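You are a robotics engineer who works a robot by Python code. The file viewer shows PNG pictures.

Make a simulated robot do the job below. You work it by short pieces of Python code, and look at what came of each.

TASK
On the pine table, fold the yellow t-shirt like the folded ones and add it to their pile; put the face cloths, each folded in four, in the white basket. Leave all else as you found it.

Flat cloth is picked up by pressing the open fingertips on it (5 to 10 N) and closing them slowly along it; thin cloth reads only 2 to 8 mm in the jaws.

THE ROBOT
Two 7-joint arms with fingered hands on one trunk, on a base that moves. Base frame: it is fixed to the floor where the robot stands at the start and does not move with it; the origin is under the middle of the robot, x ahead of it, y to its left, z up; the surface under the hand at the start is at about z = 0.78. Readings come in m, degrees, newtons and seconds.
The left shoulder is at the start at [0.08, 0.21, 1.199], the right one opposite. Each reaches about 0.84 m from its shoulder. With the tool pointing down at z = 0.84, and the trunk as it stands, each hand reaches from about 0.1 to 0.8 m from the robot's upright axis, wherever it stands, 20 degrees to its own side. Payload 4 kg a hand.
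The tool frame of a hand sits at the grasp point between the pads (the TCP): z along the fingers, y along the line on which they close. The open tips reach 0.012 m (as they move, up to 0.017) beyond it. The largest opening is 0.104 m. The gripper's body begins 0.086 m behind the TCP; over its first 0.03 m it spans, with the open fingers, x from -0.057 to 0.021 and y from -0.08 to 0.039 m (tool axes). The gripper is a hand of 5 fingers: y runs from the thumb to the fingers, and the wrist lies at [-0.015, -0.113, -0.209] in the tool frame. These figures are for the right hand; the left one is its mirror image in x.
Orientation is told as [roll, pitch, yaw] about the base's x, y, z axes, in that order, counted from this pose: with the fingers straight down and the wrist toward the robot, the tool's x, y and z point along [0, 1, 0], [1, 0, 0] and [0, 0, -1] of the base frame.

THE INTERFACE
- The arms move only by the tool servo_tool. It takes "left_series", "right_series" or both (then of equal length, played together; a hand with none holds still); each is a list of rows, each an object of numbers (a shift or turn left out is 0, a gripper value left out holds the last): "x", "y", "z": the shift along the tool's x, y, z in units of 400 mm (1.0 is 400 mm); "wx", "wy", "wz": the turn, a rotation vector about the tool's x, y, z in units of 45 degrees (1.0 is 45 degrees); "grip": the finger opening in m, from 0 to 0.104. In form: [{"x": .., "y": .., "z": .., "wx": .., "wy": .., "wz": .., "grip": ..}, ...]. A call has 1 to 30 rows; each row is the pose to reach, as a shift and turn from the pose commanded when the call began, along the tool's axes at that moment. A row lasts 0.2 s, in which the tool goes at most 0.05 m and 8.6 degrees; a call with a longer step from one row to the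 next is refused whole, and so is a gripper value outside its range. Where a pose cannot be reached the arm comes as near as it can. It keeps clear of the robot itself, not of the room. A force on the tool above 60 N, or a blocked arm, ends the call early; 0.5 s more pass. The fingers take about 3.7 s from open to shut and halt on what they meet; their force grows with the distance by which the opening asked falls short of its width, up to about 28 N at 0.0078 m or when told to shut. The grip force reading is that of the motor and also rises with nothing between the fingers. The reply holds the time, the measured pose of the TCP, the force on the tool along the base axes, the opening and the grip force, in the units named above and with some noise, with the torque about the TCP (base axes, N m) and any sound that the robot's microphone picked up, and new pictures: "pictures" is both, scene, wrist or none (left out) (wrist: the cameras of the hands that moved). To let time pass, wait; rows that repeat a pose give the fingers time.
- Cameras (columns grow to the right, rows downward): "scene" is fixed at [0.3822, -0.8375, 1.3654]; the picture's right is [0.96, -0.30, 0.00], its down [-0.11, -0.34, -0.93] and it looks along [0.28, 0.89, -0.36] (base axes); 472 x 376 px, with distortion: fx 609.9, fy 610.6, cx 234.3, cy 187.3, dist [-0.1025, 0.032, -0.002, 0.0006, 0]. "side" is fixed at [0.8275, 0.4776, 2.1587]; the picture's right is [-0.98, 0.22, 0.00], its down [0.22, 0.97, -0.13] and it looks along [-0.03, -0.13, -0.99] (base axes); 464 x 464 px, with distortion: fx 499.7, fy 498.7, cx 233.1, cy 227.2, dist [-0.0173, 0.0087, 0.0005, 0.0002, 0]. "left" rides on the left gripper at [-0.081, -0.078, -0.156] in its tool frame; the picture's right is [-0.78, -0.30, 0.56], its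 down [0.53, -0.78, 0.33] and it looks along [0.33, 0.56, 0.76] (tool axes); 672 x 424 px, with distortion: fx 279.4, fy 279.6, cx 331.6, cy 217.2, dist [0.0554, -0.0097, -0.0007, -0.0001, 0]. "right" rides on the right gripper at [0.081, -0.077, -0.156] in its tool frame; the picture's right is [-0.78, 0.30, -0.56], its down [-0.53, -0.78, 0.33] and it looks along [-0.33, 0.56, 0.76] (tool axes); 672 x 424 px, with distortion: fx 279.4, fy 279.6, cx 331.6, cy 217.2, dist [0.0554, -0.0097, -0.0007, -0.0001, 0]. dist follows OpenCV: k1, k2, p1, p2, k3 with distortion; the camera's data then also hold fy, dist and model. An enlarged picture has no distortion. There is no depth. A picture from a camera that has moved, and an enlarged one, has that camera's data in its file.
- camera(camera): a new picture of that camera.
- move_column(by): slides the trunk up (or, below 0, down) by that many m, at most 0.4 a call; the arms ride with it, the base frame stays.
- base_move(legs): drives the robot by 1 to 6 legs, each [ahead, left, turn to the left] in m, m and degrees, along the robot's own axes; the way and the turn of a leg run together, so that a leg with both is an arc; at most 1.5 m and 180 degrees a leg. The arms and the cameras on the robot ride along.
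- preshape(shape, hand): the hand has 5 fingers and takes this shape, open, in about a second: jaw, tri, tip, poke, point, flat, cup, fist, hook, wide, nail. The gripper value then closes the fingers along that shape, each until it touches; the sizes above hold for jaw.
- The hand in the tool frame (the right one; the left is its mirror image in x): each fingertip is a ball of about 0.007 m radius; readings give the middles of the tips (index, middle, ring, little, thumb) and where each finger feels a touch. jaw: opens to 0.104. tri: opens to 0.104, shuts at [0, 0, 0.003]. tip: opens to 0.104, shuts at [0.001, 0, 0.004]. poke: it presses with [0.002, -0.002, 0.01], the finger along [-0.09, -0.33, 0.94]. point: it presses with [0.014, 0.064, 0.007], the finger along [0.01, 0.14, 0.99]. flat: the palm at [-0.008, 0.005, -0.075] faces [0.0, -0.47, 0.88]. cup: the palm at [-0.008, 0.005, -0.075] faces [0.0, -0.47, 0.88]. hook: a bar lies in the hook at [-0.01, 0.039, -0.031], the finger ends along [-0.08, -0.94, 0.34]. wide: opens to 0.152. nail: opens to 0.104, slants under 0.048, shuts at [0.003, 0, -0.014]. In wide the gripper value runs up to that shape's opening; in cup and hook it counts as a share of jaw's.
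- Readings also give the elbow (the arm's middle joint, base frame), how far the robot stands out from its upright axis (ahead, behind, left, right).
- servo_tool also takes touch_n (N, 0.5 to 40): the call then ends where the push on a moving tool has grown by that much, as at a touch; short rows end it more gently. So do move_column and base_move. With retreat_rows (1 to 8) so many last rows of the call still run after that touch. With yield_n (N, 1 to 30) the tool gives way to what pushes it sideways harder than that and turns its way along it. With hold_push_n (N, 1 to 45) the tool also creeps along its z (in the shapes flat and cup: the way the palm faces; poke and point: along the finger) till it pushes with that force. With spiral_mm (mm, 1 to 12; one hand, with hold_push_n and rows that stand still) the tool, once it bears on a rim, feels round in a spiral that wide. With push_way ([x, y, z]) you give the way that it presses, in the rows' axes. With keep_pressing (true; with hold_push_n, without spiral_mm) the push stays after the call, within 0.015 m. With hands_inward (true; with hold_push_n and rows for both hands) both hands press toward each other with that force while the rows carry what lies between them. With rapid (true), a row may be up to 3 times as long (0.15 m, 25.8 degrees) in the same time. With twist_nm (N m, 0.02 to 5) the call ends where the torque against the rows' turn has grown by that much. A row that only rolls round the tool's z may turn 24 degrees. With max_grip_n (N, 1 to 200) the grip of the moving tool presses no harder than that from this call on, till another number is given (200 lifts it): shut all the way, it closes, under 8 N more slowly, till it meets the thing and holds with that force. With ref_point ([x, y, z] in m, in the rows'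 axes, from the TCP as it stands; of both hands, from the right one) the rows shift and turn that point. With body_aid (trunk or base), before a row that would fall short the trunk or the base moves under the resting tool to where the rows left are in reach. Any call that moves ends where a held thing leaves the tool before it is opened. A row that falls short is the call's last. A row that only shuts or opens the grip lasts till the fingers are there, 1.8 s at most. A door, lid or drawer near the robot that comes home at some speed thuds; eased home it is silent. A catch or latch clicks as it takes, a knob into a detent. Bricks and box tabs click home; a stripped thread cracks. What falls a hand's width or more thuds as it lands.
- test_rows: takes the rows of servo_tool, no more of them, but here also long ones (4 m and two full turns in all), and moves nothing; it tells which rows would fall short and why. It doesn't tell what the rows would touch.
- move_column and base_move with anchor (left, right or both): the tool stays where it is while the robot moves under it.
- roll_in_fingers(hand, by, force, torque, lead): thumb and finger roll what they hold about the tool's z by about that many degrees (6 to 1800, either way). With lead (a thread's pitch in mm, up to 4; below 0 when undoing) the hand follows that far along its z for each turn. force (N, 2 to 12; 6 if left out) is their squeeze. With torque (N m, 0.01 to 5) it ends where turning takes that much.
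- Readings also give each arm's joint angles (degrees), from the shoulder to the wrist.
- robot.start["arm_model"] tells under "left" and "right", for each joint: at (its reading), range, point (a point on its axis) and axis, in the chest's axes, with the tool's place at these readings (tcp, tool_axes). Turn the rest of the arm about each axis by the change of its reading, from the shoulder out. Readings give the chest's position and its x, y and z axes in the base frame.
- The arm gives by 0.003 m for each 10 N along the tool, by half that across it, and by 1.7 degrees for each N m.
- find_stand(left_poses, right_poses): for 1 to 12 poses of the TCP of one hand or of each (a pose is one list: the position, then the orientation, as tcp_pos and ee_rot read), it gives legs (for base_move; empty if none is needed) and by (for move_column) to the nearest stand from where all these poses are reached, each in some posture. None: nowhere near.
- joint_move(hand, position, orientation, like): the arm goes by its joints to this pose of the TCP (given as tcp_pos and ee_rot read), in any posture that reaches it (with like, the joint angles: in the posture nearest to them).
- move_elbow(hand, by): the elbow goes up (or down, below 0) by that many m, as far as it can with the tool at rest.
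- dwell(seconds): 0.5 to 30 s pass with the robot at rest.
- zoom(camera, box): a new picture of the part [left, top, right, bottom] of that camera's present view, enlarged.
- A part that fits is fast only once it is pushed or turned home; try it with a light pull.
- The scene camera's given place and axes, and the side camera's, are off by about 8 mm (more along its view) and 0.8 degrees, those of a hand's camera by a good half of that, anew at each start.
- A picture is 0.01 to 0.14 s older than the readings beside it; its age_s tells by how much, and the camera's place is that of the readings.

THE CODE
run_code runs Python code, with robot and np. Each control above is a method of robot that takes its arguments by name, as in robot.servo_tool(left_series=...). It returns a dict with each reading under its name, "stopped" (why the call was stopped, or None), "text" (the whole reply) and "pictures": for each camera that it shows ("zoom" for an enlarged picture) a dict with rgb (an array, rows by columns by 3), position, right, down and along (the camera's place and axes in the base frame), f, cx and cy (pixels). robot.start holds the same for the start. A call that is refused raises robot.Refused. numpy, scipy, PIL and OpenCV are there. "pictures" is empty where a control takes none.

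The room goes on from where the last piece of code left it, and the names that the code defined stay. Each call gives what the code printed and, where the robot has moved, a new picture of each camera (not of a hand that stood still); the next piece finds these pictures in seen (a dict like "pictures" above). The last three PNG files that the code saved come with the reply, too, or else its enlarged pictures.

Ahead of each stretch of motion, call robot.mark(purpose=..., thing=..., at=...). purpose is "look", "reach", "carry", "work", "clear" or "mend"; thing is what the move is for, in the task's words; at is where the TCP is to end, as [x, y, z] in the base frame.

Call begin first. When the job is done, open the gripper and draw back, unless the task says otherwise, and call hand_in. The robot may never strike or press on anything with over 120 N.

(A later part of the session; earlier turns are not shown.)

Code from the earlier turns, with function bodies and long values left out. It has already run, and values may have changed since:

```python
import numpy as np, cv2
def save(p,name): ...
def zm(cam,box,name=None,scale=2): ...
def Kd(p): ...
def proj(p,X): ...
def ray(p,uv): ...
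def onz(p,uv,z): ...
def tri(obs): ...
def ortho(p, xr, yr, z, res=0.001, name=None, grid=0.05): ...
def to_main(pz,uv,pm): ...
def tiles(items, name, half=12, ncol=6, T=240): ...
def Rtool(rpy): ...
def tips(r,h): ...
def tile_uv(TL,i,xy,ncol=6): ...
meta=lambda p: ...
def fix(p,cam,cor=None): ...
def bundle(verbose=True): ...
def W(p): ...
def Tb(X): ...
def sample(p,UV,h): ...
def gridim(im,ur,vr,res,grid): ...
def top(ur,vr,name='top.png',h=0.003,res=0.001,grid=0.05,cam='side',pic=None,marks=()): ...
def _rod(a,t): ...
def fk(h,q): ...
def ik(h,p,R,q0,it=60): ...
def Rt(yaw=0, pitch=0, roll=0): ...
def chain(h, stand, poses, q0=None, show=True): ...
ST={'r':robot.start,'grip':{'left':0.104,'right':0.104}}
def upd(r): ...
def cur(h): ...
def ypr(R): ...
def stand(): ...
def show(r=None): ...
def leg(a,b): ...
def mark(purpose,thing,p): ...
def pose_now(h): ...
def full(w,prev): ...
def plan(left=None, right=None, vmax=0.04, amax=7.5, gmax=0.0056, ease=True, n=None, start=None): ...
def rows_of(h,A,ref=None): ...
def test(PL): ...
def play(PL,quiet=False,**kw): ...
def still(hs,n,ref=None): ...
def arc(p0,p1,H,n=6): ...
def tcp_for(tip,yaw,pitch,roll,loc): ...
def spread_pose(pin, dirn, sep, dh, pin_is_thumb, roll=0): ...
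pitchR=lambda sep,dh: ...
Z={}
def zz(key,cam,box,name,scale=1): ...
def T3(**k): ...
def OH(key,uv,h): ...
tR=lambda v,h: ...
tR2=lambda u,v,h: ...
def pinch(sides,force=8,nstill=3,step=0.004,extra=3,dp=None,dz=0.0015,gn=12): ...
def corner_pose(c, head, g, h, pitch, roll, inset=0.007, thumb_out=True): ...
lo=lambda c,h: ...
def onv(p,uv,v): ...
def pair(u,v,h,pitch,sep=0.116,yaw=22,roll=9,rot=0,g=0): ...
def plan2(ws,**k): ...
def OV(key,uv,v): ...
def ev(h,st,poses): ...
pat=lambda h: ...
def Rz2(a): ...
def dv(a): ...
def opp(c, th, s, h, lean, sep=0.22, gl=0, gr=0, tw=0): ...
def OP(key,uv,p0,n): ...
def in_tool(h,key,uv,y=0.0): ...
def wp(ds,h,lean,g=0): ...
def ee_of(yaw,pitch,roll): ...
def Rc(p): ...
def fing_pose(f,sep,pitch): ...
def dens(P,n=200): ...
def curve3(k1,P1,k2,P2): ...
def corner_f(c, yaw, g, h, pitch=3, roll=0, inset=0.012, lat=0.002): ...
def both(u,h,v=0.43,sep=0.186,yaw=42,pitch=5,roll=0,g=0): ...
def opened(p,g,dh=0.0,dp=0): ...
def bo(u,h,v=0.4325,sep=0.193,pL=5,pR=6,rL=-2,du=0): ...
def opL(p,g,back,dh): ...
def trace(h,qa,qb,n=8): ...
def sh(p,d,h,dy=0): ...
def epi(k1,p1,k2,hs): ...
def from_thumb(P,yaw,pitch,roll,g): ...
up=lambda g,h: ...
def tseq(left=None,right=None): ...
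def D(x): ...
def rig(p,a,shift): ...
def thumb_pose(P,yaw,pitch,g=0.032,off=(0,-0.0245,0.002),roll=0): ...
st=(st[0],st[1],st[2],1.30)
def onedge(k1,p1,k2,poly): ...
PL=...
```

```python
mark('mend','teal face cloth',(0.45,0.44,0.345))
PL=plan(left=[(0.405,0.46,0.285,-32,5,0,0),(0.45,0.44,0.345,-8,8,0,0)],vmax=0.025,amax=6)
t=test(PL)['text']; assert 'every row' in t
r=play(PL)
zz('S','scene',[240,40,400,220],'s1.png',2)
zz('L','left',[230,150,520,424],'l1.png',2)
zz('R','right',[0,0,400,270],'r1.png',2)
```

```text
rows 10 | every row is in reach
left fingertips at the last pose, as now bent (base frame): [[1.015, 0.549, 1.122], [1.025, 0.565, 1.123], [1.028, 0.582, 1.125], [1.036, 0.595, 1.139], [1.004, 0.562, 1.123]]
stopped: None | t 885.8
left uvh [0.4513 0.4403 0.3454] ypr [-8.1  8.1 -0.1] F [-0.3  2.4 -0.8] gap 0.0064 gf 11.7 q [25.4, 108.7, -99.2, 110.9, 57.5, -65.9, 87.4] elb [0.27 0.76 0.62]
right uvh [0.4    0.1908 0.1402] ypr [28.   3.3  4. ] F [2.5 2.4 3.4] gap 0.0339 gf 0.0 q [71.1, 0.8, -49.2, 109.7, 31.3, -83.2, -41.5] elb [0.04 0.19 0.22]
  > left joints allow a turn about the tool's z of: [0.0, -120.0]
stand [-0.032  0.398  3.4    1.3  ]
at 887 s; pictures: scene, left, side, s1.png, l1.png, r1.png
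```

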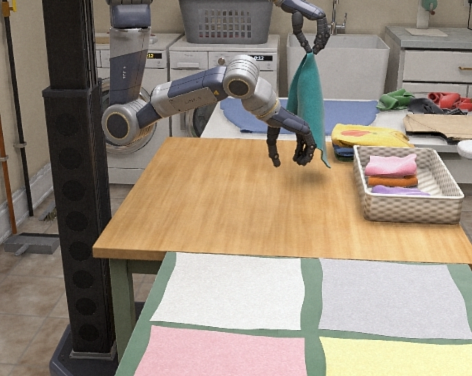

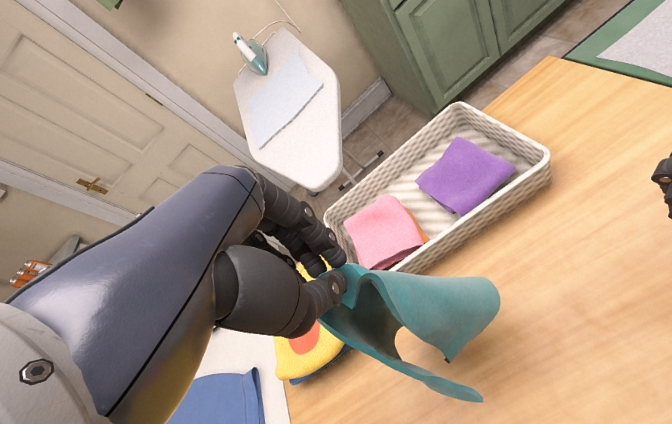

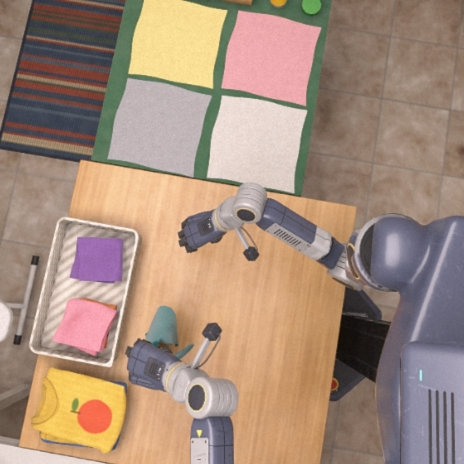

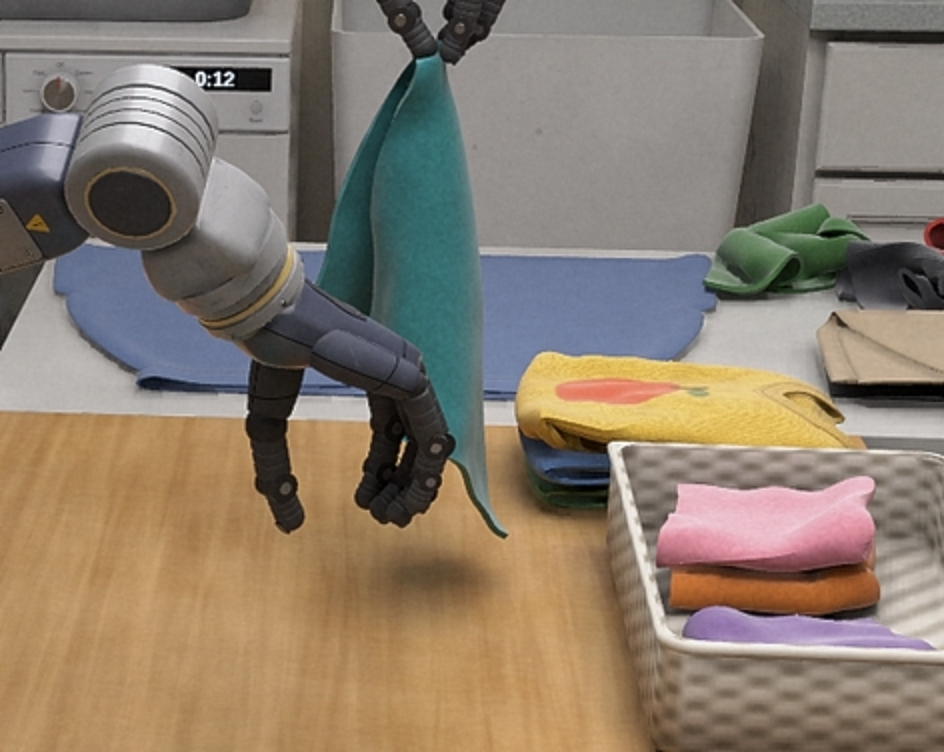

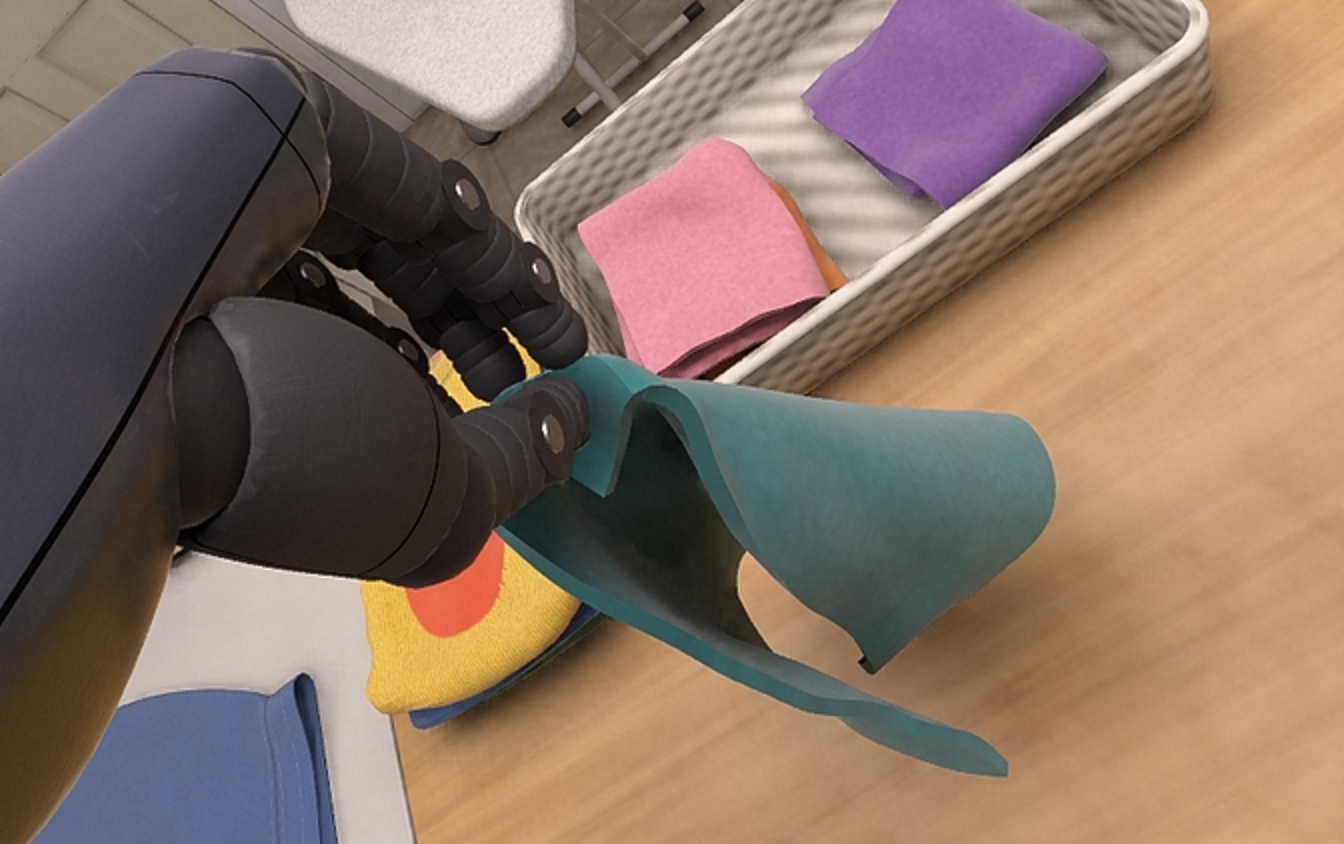

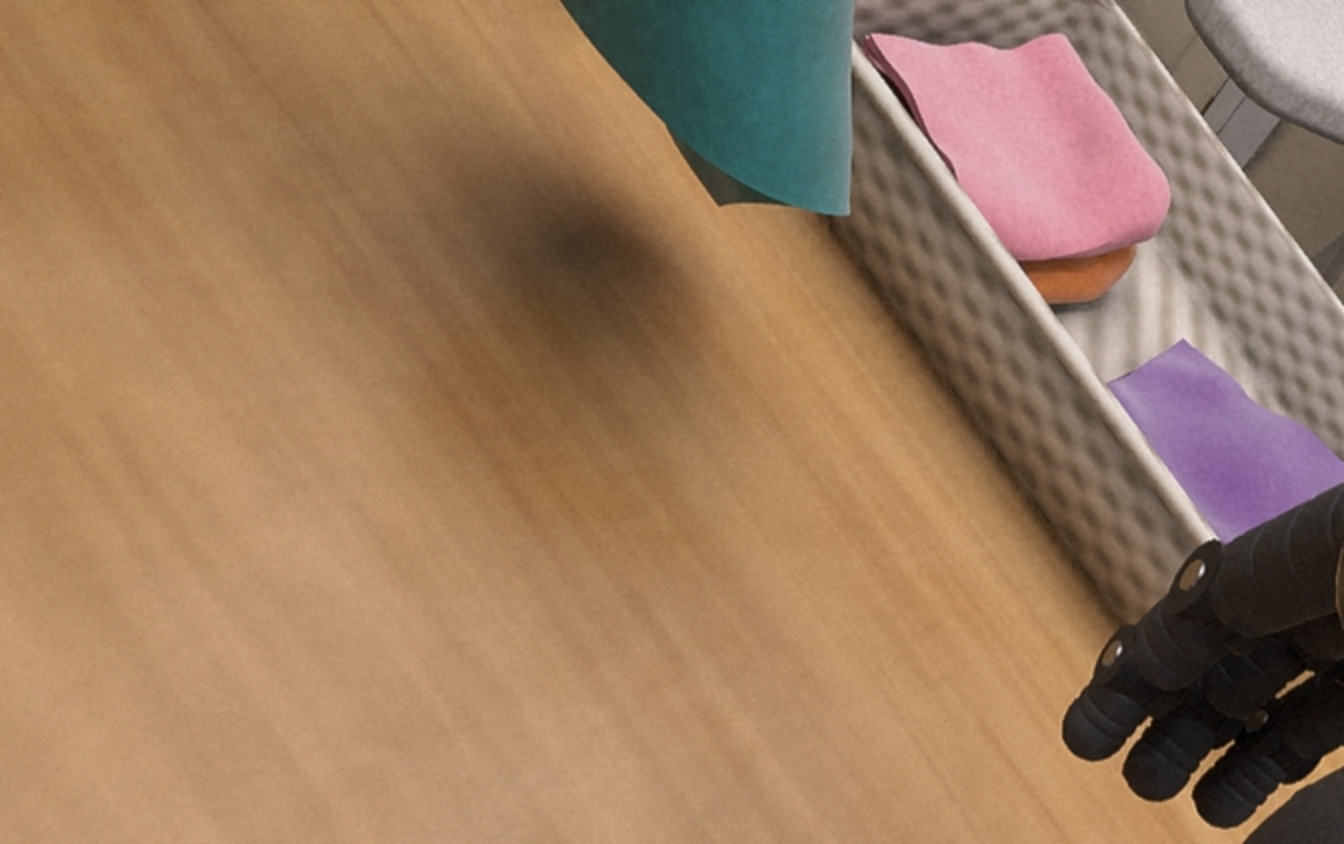

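```python
zz('D','side',[130,290,215,375],'d1.png',2)
q0=np.array(ST['r']['left_joints']) if 'left_joints' in ST['r'] else None
print([k for k in ST['r'].keys()])
for tgt in [(0.45,0.47,0.345,-10,0,35,0),(0.45,0.47,0.345,-30,0,40,0),(0.45,0.47,0.345,-45,0,45,0),(0.45,0.47,0.345,-30,-20,40,0),(0.40,0.5,0.30,-125,4,0,0)]:
    PL=plan(left=[tgt],vmax=0.025)
    print(tgt,test(PL)['text'][:200].split('\n')[0])
```

```text
['stopped', 'text', 't', 'left_tcp_pos', 'left_ee_rot', 'left_wrist_force', 'left_wrist_torque', 'left_finger_gap', 'left_grasp_force', 'left_shape', 'left_fingertips', 'left_joint angles', 'left_elbow', 'right_tcp_pos', 'right_ee_rot', 'right_wrist_force', 'right_wrist_torque', 'right_finger_gap', 'right_grasp_force', 'right_shape', 'right_fingertips', 'right_joint angles', 'right_elbow', 'trunk travel left (down, up)', 'robot x, y, heading', 'stands out', 'chest position', 'chest axes', 'pictures', 'arm_model', "left joints allow a turn about the tool's z of", "right joints allow a turn about the tool's z of", 'left_mean force', 'right_mean force', 'stopped in row 16 (right hand)', 'left_still pressing with', 'left hand out of reach, approached as far as the arm can', 'right hand out of reach, approached as far as the arm can', 'left_touch', 'stopped in row 7 (right hand)']
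rows 7 | every row is in reach
left fingertips at the last pose, as now bent (base frame): [[1.027, 0.58, 1.117], [1.035, 0.592, 1.128], [1.036, 0.605, 1.14], [1.041, 0.608, 1.16], [1.015, 0.592, 1.123]]
(0.45, 0.47, 0.345, -10, 0, 35, 0) every row is in reach
rows 9 | every row is in reach
left fingertips at the last pose, as now bent (base frame): [[1.024, 0.579, 1.117], [1.035, 0.587, 1.129], [1.04, 0.598, 1.142], [1.044, 0.598, 1.162], [1.016, 0.594, 1.123]]
(0.45, 0.47, 0.345, -30, 0, 40, 0) every row is in reach
rows 10 | every row is in reach
left fingertips at the last pose, as now bent (base frame): [[1.022, 0.579, 1.117], [1.034, 0.583, 1.13], [1.04, 0.592, 1.144], [1.043, 0.591, 1.164], [1.018, 0.595, 1.123]]
(0.45, 0.47, 0.345, -45, 0, 45, 0) every row is in reach
rows 10 | every row is in reach
left fingertips at the last pose, as now bent (base frame): [[1.022, 0.582, 1.114], [1.036, 0.586, 1.126], [1.043, 0.593, 1.139], [1.052, 0.589, 1.158], [1.016, 0.594, 1.126]]
(0.45, 0.47, 0.345, -30, -20, 40, 0) every row is in reach
rows 18 | every row is in reach
left fingertips at the last pose, as now bent (base frame): [[0.974, 0.636, 1.076], [0.983, 0.62, 1.077], [0.997, 0.61, 1.08], [1.005, 0.596, 1.093], [0.991, 0.64, 1.078]]
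(0.4, 0.5, 0.3, -125, 4, 0, 0) every row is in reach
at 891 s; pictures: scene, side, d1.png
```

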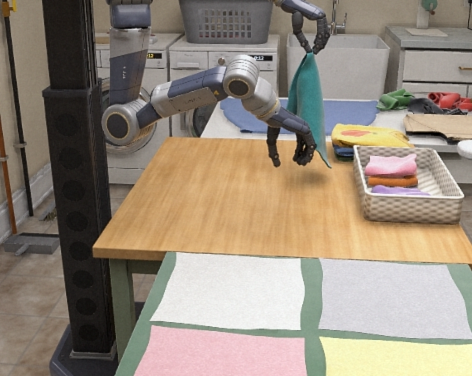

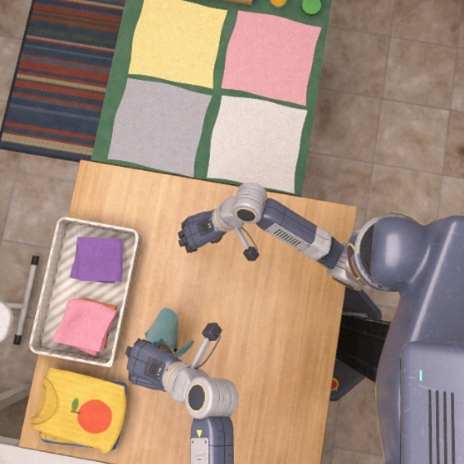

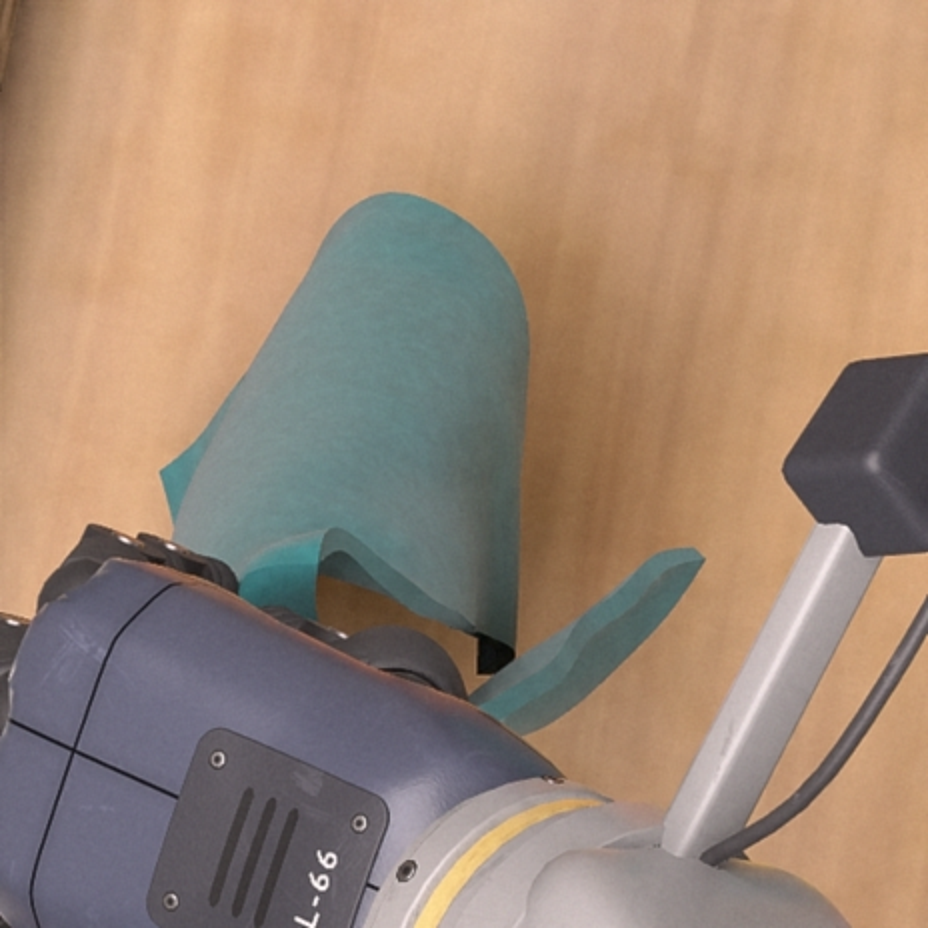

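```python
mark('mend','teal face cloth',(0.45,0.47,0.345))
PL=plan(left=[(0.45,0.47,0.345,-22,-15,42,0)],vmax=0.025,amax=6)
t=test(PL)['text']; assert 'every row' in t
r=play(PL)
zz('S','scene',[240,40,400,220],'s1.png',2)
zz('L','left',[230,150,620,424],'l1.png',2)
zz('D','side',[130,295,225,390],'d1.png',2)
```

```text
rows 11 | every row is in reach
left fingertips at the last pose, as now bent (base frame): [[1.024, 0.582, 1.115], [1.036, 0.588, 1.127], [1.041, 0.597, 1.141], [1.048, 0.594, 1.16], [1.016, 0.593, 1.125]]
stopped: None | t 893.7
left uvh [0.4497 0.4706 0.3448] ypr [-21.7 -15.1  41.9] F [ 2.7  3.2 -0.6] gap 0.0062 gf 11.9 q [3.3, 110.0, -106.6, 93.2, 70.0, -91.0, 45.4] elb [0.31 0.66 0.63]
right uvh [0.4001 0.1902 0.1402] ypr [28.   3.3  4. ] F [2.1 2.4 3.3] gap 0.0339 gf 0.1 q [71.2, 0.7, -49.1, 109.6, 31.4, -83.1, -41.7] elb [0.04 0.19 0.22]
  > left joints allow a turn about the tool's z of: [110.0, -80.0]
stand [-0.032  0.398  3.4    1.3  ]
at 895 s; pictures: scene, left, side, s1.png, l1.png, d1.png
```

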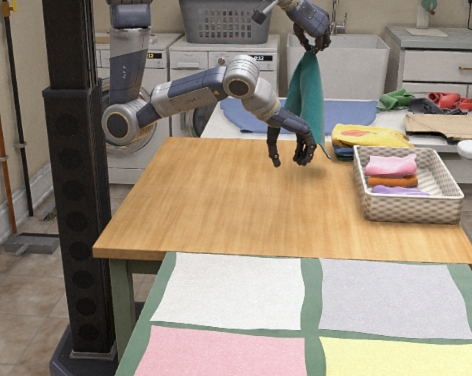

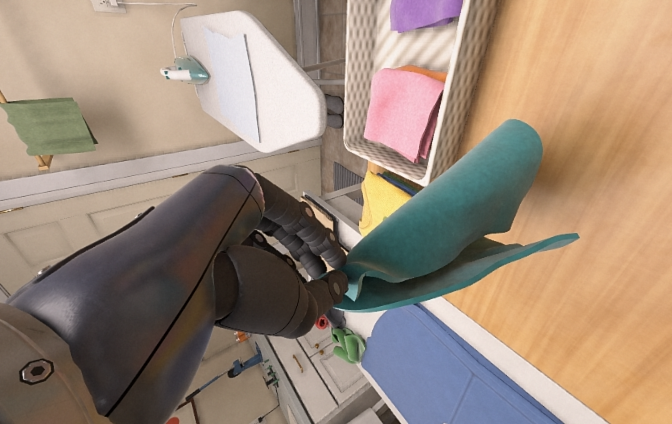

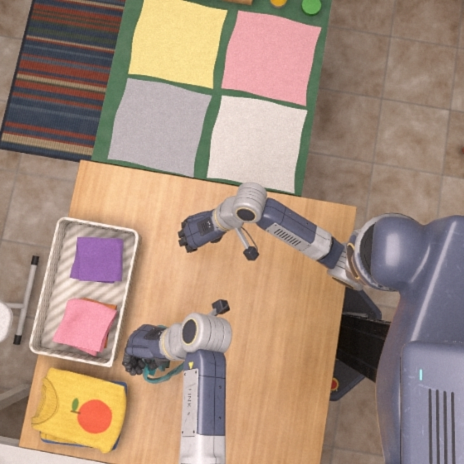

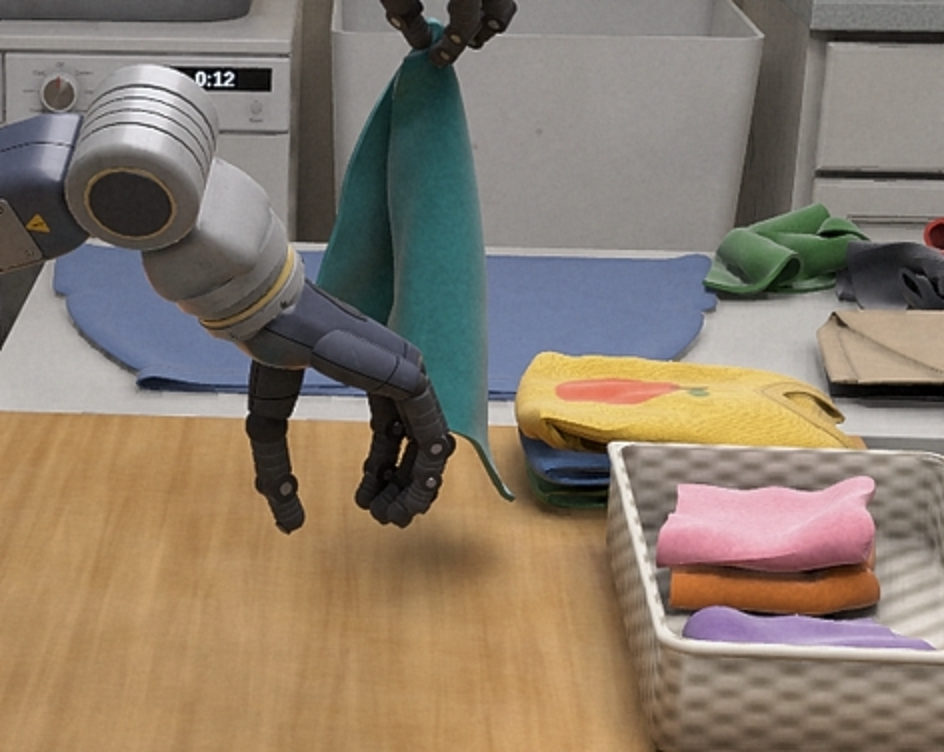

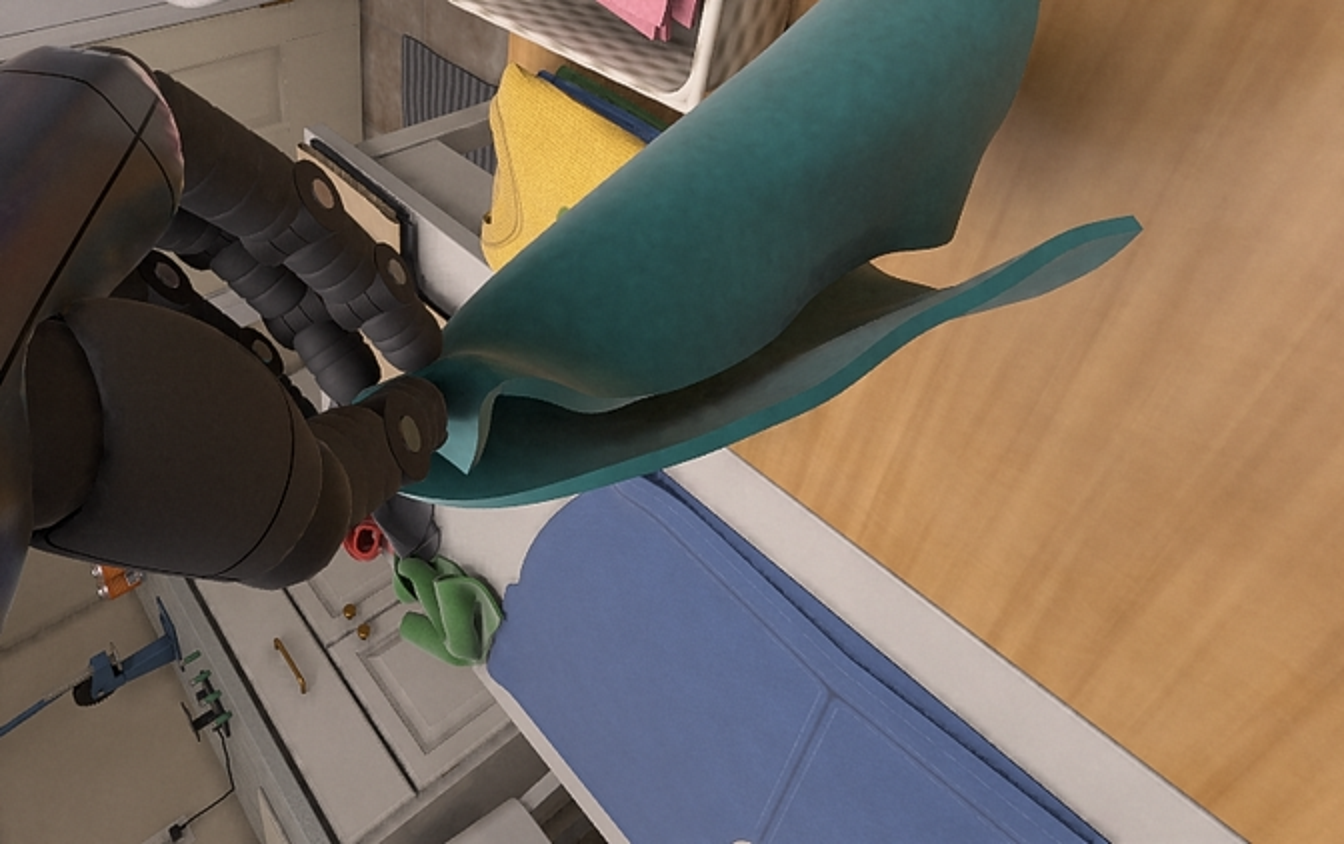

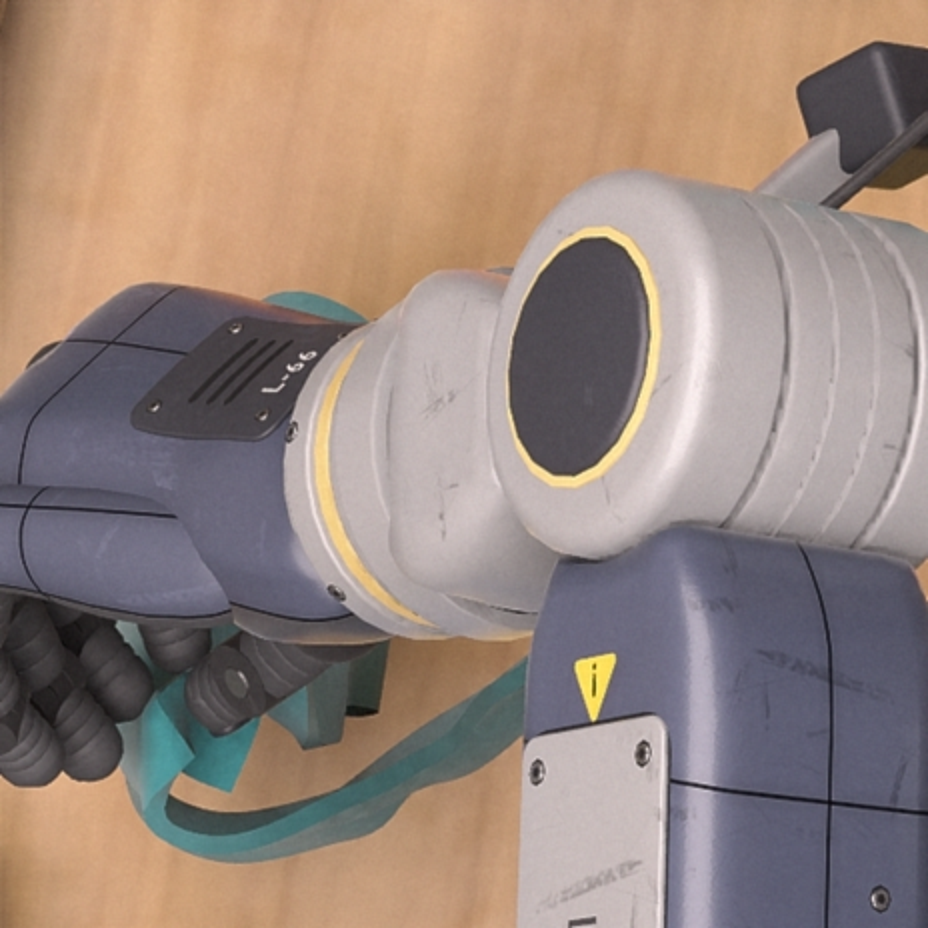

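```python
print(st)
qL=np.array(ST['r']['left_joint angles']); qR=np.array(ST['r']['right_joint angles'])
for tgt in [(0.49,0.45,0.365,5,-10,42,0),(0.49,0.45,0.365,15,-10,45,0),(0.48,0.45,0.365,-5,-10,42,0)]:
    PL=plan(left=[tgt],vmax=0.025)
    t=test(PL)['text']
print('---')
for tgt in [(0.43,0.31,0.16,-22,0,75,0.034),(0.43,0.31,0.16,-35,0,75,0.034)]:
    PL=plan(right=[tgt],vmax=0.025)
    t=test(PL)['text']
_=chain('right',st,[(0.42,0.25,0.16,0,0,40),(0.43,0.31,0.16,-22,0,75),(0.46,0.385,0.16,-22,0,75),(0.5,0.35,0.27,20,0,30),(0.5,0.35,0.27,45,0,10),(0.47,0.27,0.135,45,0,10),(0.51,0.35,0.03,45,0,10),(0.41,0.33,0.023,-25,3,2),(0.41,0.33,0.023,-45,3,2)],qR)
_=chain('left',st,[(0.49,0.45,0.365,5,-10,42),(0.35,0.44,0.28,-73,5,0),(0.31,0.35,0.135,-73,5,0),(0.35,0.44,0.03,-73,5,0)],qL)
```

```text
(-0.032, 0.398, 3.4, 1.3)
rows 6 | every row is in reach
left fingertips at the last pose, as now bent (base frame): [[1.057, 0.549, 1.136], [1.064, 0.56, 1.148], [1.063, 0.571, 1.162], [1.069, 0.572, 1.182], [1.043, 0.556, 1.145]]
rows 7 | every row is in reach
left fingertips at the last pose, as now bent (base frame): [[1.057, 0.551, 1.136], [1.062, 0.562, 1.149], [1.06, 0.572, 1.163], [1.066, 0.573, 1.183], [1.043, 0.555, 1.145]]
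rows 5 | every row is in reach
left fingertips at the last pose, as now bent (base frame): [[1.047, 0.552, 1.136], [1.055, 0.562, 1.148], [1.057, 0.572, 1.162], [1.063, 0.572, 1.181], [1.035, 0.561, 1.145]]
---
rows 14 | every row is in reach
right fingertips at the last pose, as now bent (base frame): [[0.963, 0.435, 0.945], [0.96, 0.432, 0.928], [0.955, 0.425, 0.914], [0.945, 0.413, 0.901], [0.926, 0.467, 0.939]]
rows 15 | every row is in reach
right fingertips at the last pose, as now bent (base frame): [[0.959, 0.431, 0.945], [0.956, 0.428, 0.928], [0.949, 0.423, 0.914], [0.937, 0.413, 0.901], [0.931, 0.47, 0.939]]
right (0.42, 0.25, 0.16, 0, 0, 40) err 0.000 margin 39 [ 51.  -1. -27. 104.  45. -76.  -6.] elb [0.04 0.2  0.22] wr [0.31 0.1  0.31]
right (0.43, 0.31, 0.16, -22, 0, 75) err 0.000 margin 47 [ 43. -19. -21.  96.  78. -48. -14.] elb [-0.03  0.26  0.24] wr [0.25 0.16 0.2 ]
right (0.46, 0.385, 0.16, -22, 0, 75) err 0.000 margin 52 [ 37. -14. -35.  91.  76. -28.  -8.] elb [-0.02  0.23  0.23] wr [0.28 0.24 0.2 ]
right (0.5, 0.35, 0.27, 20, 0, 30) err 0.000 margin 42 [ 40.  45. -55.  93.  58. -73.  22.] elb [0.21 0.06 0.3 ] wr [0.43 0.2  0.44]
right (0.5, 0.35, 0.27, 45, 0, 10) err 0.000 margin 46 [ 39.  63. -71.  88.  71. -69.   2.] elb [0.26 0.02 0.38] wr [0.46 0.23 0.47]
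right (0.47, 0.27, 0.135, 45, 0, 10) err 0.000 margin 50 [ 57.  41. -76.  86.  63. -65. -22.] elb [0.16 0.03 0.29] wr [0.43 0.15 0.34]
right (0.51, 0.35, 0.03, 45, 0, 10) err 0.000 margin 58 [ 31.  36. -64.  60.  59. -49. -29.] elb [0.2  0.1  0.27] wr [0.47 0.23 0.23]
right (0.41, 0.33, 0.023, -25, 3, 2) err 0.000 margin 46 [ 27.   2. -62.  86. -35. -69.  72.] elb [0.05 0.18 0.22] wr [0.29 0.36 0.23]
right (0.41, 0.33, 0.023, -45, 3, 2) err 0.000 margin 28 [ -2.  11. -42.  79. -33. -87.  94.] elb [0.1  0.18 0.22] wr [0.31 0.4  0.23]
left (0.49, 0.45, 0.365, 5, -10, 42) err 0.000 margin 9 [ -10.  103. -105.   64.   68. -106.   52.] elb [0.32 0.6  0.59] wr [0.42 0.31 0.55]
left (0.35, 0.44, 0.28, -73, 5, 0) err 0.000 margin 34 [ 45.  67. -84. 113.  80. -63. -14.] elb [0.2  0.83 0.4 ] wr [0.33 0.57 0.48]
left (0.31, 0.35, 0.135, -73, 5, 0) err 0.000 margin 44 [ 39.  32. -93. 103.  44. -59. -18.] elb [0.14 0.73 0.27] wr [0.29 0.48 0.33]
left (0.35, 0.44, 0.03, -73, 5, 0) err 0.000 margin 47 [ 60.  18. -90.  85.  53. -59. -59.] elb [0.06 0.7  0.23] wr [0.33 0.57 0.23]
at 896 s; pictures: scene, side
```

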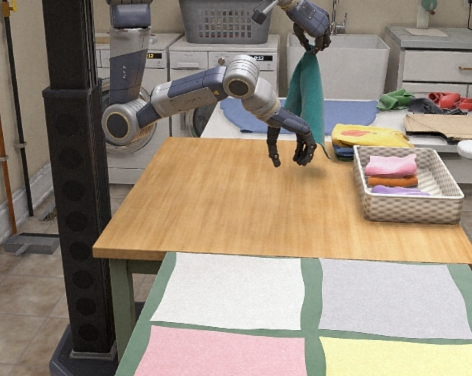

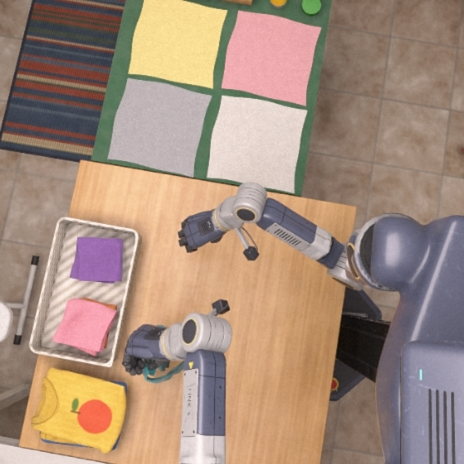

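```python
mark('reach','teal face cloth',(0.415,0.275,0.16))
PL=plan(left=[(0.47,0.46,0.355,-10,-13,41,0),(0.49,0.45,0.365,2,-10,40,0)],right=[(0.405,0.22,0.15,5,0,35,0.034),(0.415,0.275,0.16,-22,0,70,0.034)],vmax=0.03)
t=test(PL)['text']; assert 'every row' in t
r=play(PL)
zz('S','scene',[270,60,370,190],'s1.png',2)
zz('R','right',[130,60,500,400],'r1.png',2)
zz('L','left',[330,80,672,330],'l1.png',2)
```

```text
rows 14 | every row is in reach
left fingertips at the last pose, as now bent (base frame): [[1.056, 0.548, 1.136], [1.064, 0.56, 1.148], [1.064, 0.571, 1.161], [1.07, 0.572, 1.181], [1.043, 0.556, 1.145]]
right fingertips at the last pose, as now bent (base frame): [[0.936, 0.409, 0.944], [0.932, 0.404, 0.928], [0.926, 0.397, 0.914], [0.916, 0.384, 0.904], [0.899, 0.441, 0.939]]
stopped: None | t 899.0
left uvh [0.4897 0.4496 0.3644] ypr [  1.7 -10.1  40.2] F [ 0.7  1.5 -1.8] gap 0.0062 gf 12.0 q [-8.1, 106.9, -108.4, 68.9, 72.7, -101.2, 53.2] elb [0.32 0.6  0.61]
right uvh [0.4148 0.2749 0.1596] ypr [-22.1  -0.   69.9] F [-2.   1.4  1.4] gap 0.0339 gf 0.1 q [82.6, -27.4, -36.1, 100.4, 61.2, -69.9, -19.6] elb [0.02 0.34 0.26]
  > left joints allow a turn about the tool's z of: [110.0, -50.0]
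  > right joints allow a turn about the tool's z of: [70.0, -160.0]
stand [-0.032  0.398  3.4    1.3  ]
at 900 s; pictures: scene, right, left, side, s1.png, r1.png, l1.png
```

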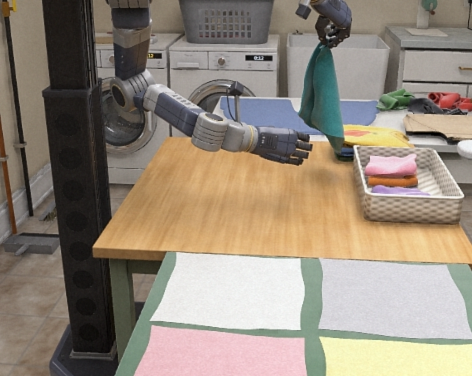

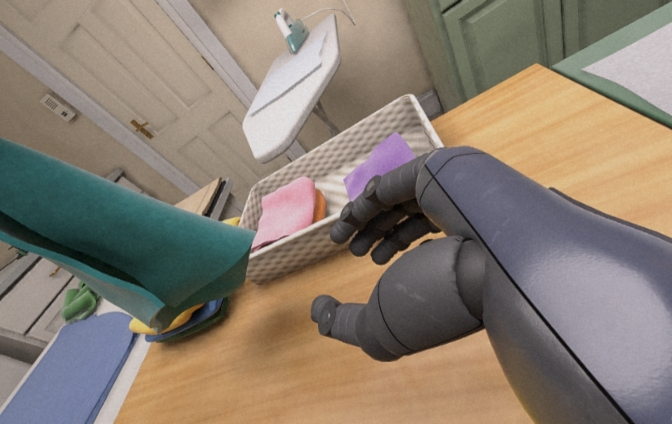

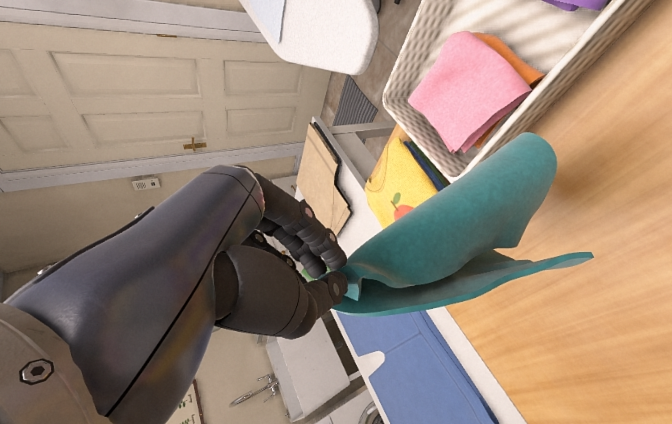

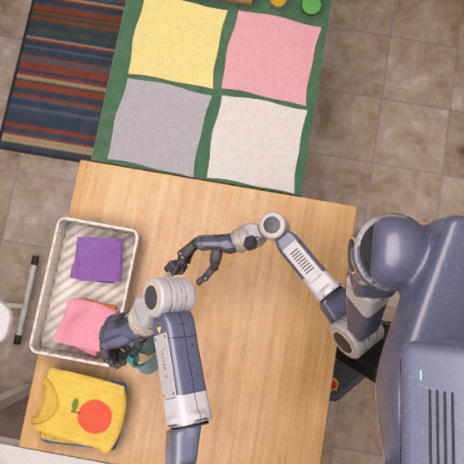

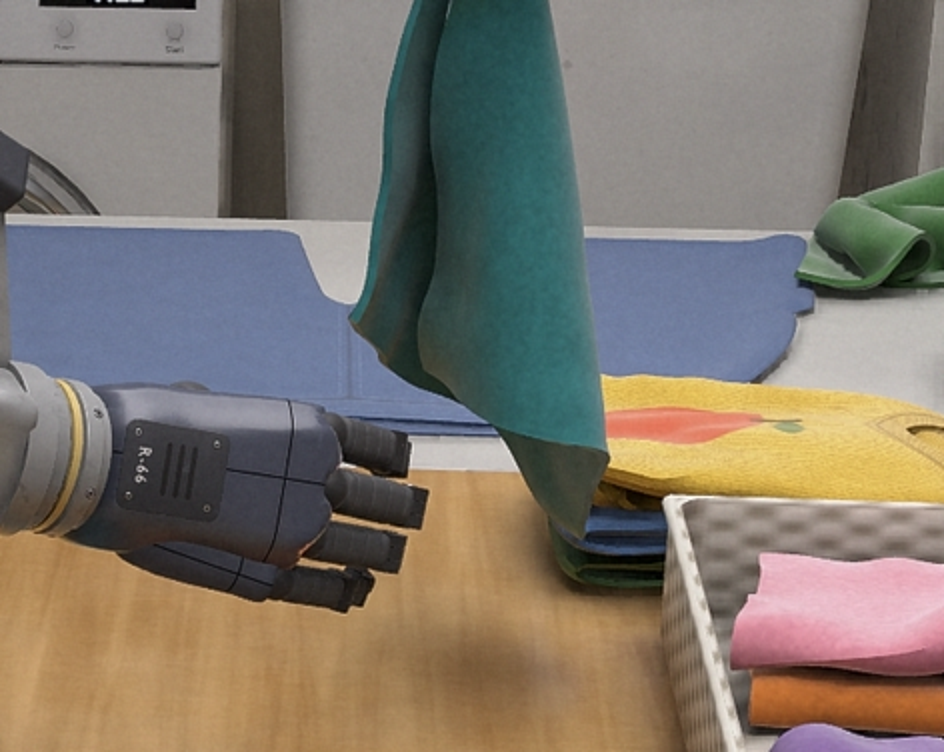

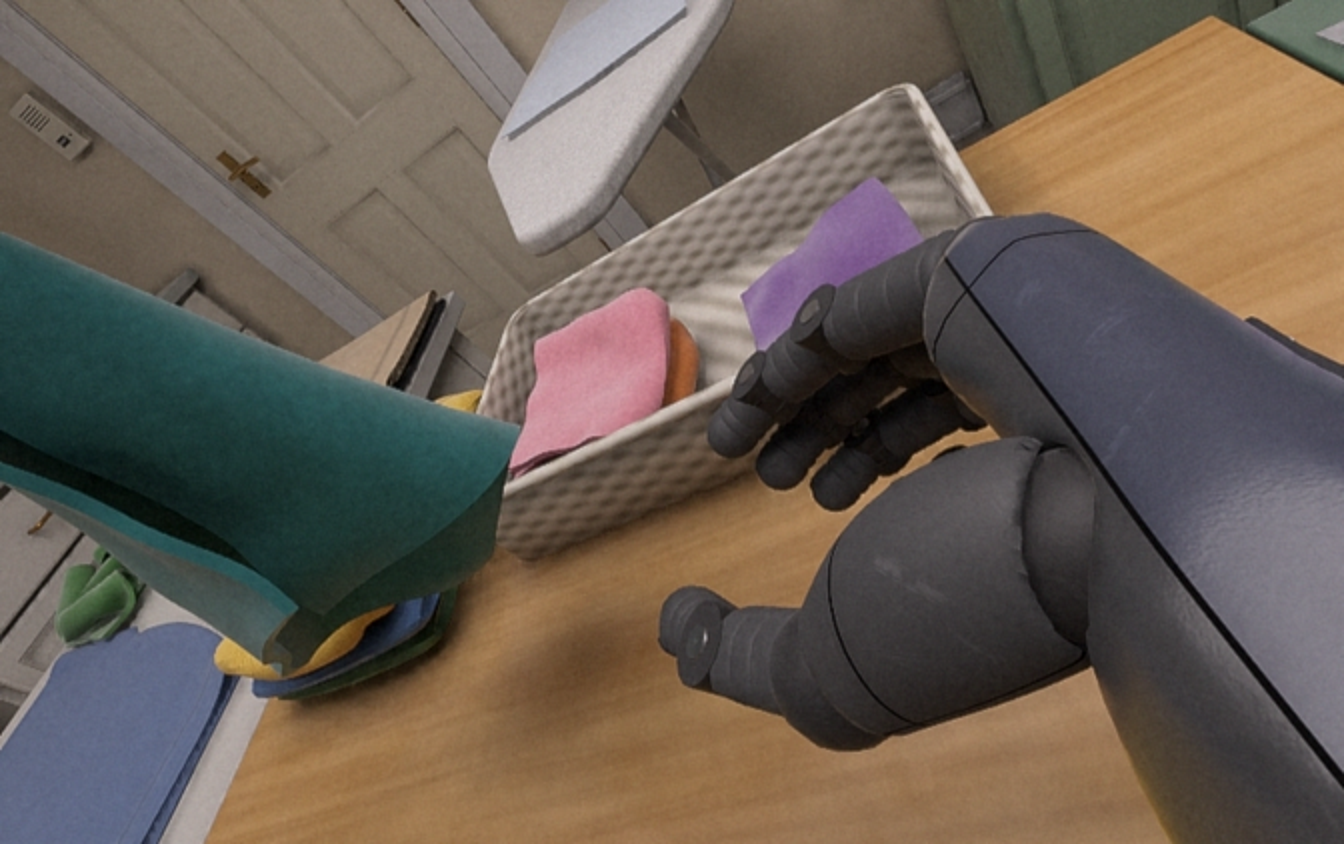

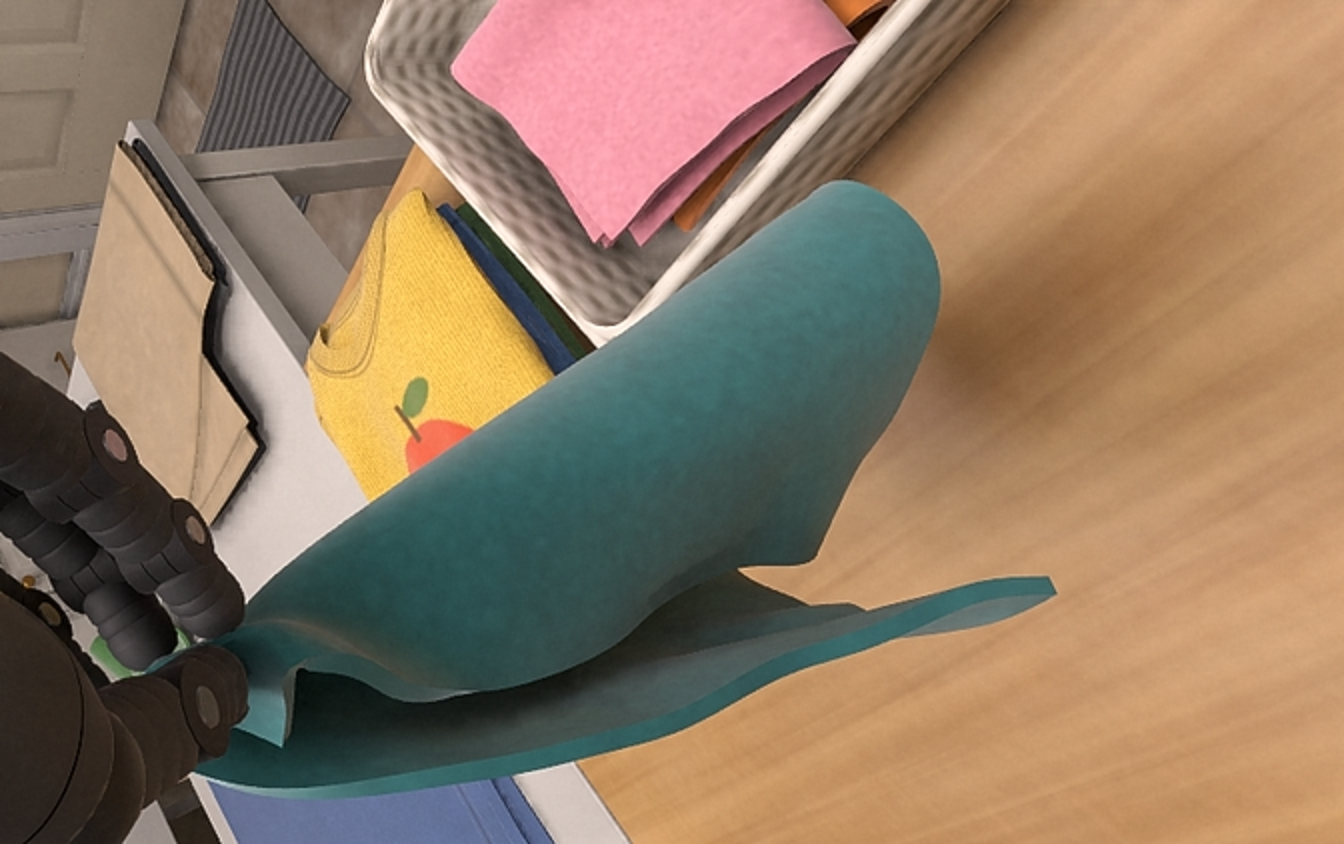

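```python
B_=T3(S=(352,318),R=(295,608),L=(1052,585))
T3(S=(380,358),R=(268,660))
T3(S=(584,540),R=(482,563))
T3(S=(424,366),L=(815,560))
T3(R=(320,613),L=(815,560))
print(onedge('S',(375,240),'L',[(1050,585),(980,590),(900,618),(830,645),(760,682),(700,715),(630,742)]))
```

```text
[0.425  0.4145 0.1867] [np.float64(0.0022), np.float64(0.0008), np.float64(0.0015)]
[0.4431 0.4911 0.1504] [np.float64(0.0022), np.float64(0.0022)]
[0.5426 0.4988 0.0602] [np.float64(0.0002), np.float64(0.0002)]
[0.4605 0.4781 0.1485] [np.float64(0.0018), np.float64(0.0018)]
[0.4597 0.4765 0.149 ] [np.float64(0.0015), np.float64(0.0015)]
[0.445 0.804 0.129] 240.7
[0.44498583 0.80400201 0.129     ]
at 900 s; pictures: none, as the robot has not moved
```

```python
NH=-120
def side(s,h,M=(0.44,0.41),sep=0.19,dpR=0,g=0,rollR=15):
    n=np.array([np.cos(np.radians(NH)),np.sin(np.radians(NH))]); t=np.array([np.cos(np.radians(NH+90)),np.sin(np.radians(NH+90))])
    m=np.array(M)+s*n; a=m-t*sep/2; b=m+t*sep/2
    return ((a[0],a[1],h,NH+42,5,0,g),(b[0],b[1],h,NH+180,dpR,rollR,g))
for s,h in [(-0.05,0.27),(-0.05,0.24),(0.10,0.135),(0.0,0.03)]: print(np.round(side(s,h),3))
```

```text
[[  0.383   0.501   0.27  -78.      5.      0.      0.   ]
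 [  0.547   0.406   0.27   60.      0.     15.      0.   ]]
[[  0.383   0.501   0.24  -78.      5.      0.      0.   ]
 [  0.547   0.406   0.24   60.      0.     15.      0.   ]]
[[  0.308   0.371   0.135 -78.      5.      0.      0.   ]
 [  0.472   0.276   0.135  60.      0.     15.      0.   ]]
[[ 3.58e-01  4.57e-01  3.00e-02 -7.80e+01  5.00e+00  0.00e+00  0.00e+00]
 [ 5.22e-01  3.62e-01  3.00e-02  6.00e+01  0.00e+00  1.50e+01  0.00e+00]]
at 900 s; pictures: none, as the robot has not moved
```

```python
M_=(0.41,0.38)
pl=tuple(pose_now('left'))
seq=[(pl,(0.42,0.36,0.19,-15,0,80,0.034)),(pl,(0.431,0.439,0.197,-13,0,82,0.034)),
     ((0.44,0.48,0.33,-35,0,20,0),(0.47,0.38,0.24,15,0,55,0)),side(-0.05,0.28,M_),side(-0.05,0.24,M_),side(0.03,0.172,M_),side(0.10,0.135,M_),side(0.02,0.08,M_),side(0,0.03,M_)]
tseq(left=[s[0] for s in seq],right=[s[1] for s in seq])
print()
tseq(right=[s[1] for s in seq]+[(0.45,0.33,0.1,20,0,5,0.05),(0.39,0.35,0.06,-30,3,2,0.058),(0.39,0.35,0.023,-30,3,2,0.058)])
print()
tseq(left=[s[0] for s in seq[2:]])
```

```text
every row is in reach
left fingertips at the last pose, as now bent (base frame): [[0.883, 0.586, 0.807], [0.901, 0.581, 0.808], [0.918, 0.585, 0.811], [0.933, 0.581, 0.824], [0.892, 0.6, 0.809]]
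right fingertips at the last pose, as now bent (base frame): [[1.023, 0.465, 0.808], [1.033, 0.452, 0.803], [1.044, 0.44, 0.803], [1.057, 0.427, 0.81], [0.988, 0.431, 0.807]]

every row is in reach
right fingertips at the last pose, as now bent (base frame): [[0.94, 0.485, 0.801], [0.926, 0.475, 0.8], [0.914, 0.464, 0.804], [0.902, 0.453, 0.815], [0.905, 0.52, 0.799]]

every row is in reach
left fingertips at the last pose, as now bent (base frame): [[0.883, 0.586, 0.807], [0.901, 0.581, 0.808], [0.918, 0.585, 0.811], [0.933, 0.581, 0.824], [0.892, 0.6, 0.809]]
at 900 s; pictures: scene, side
```

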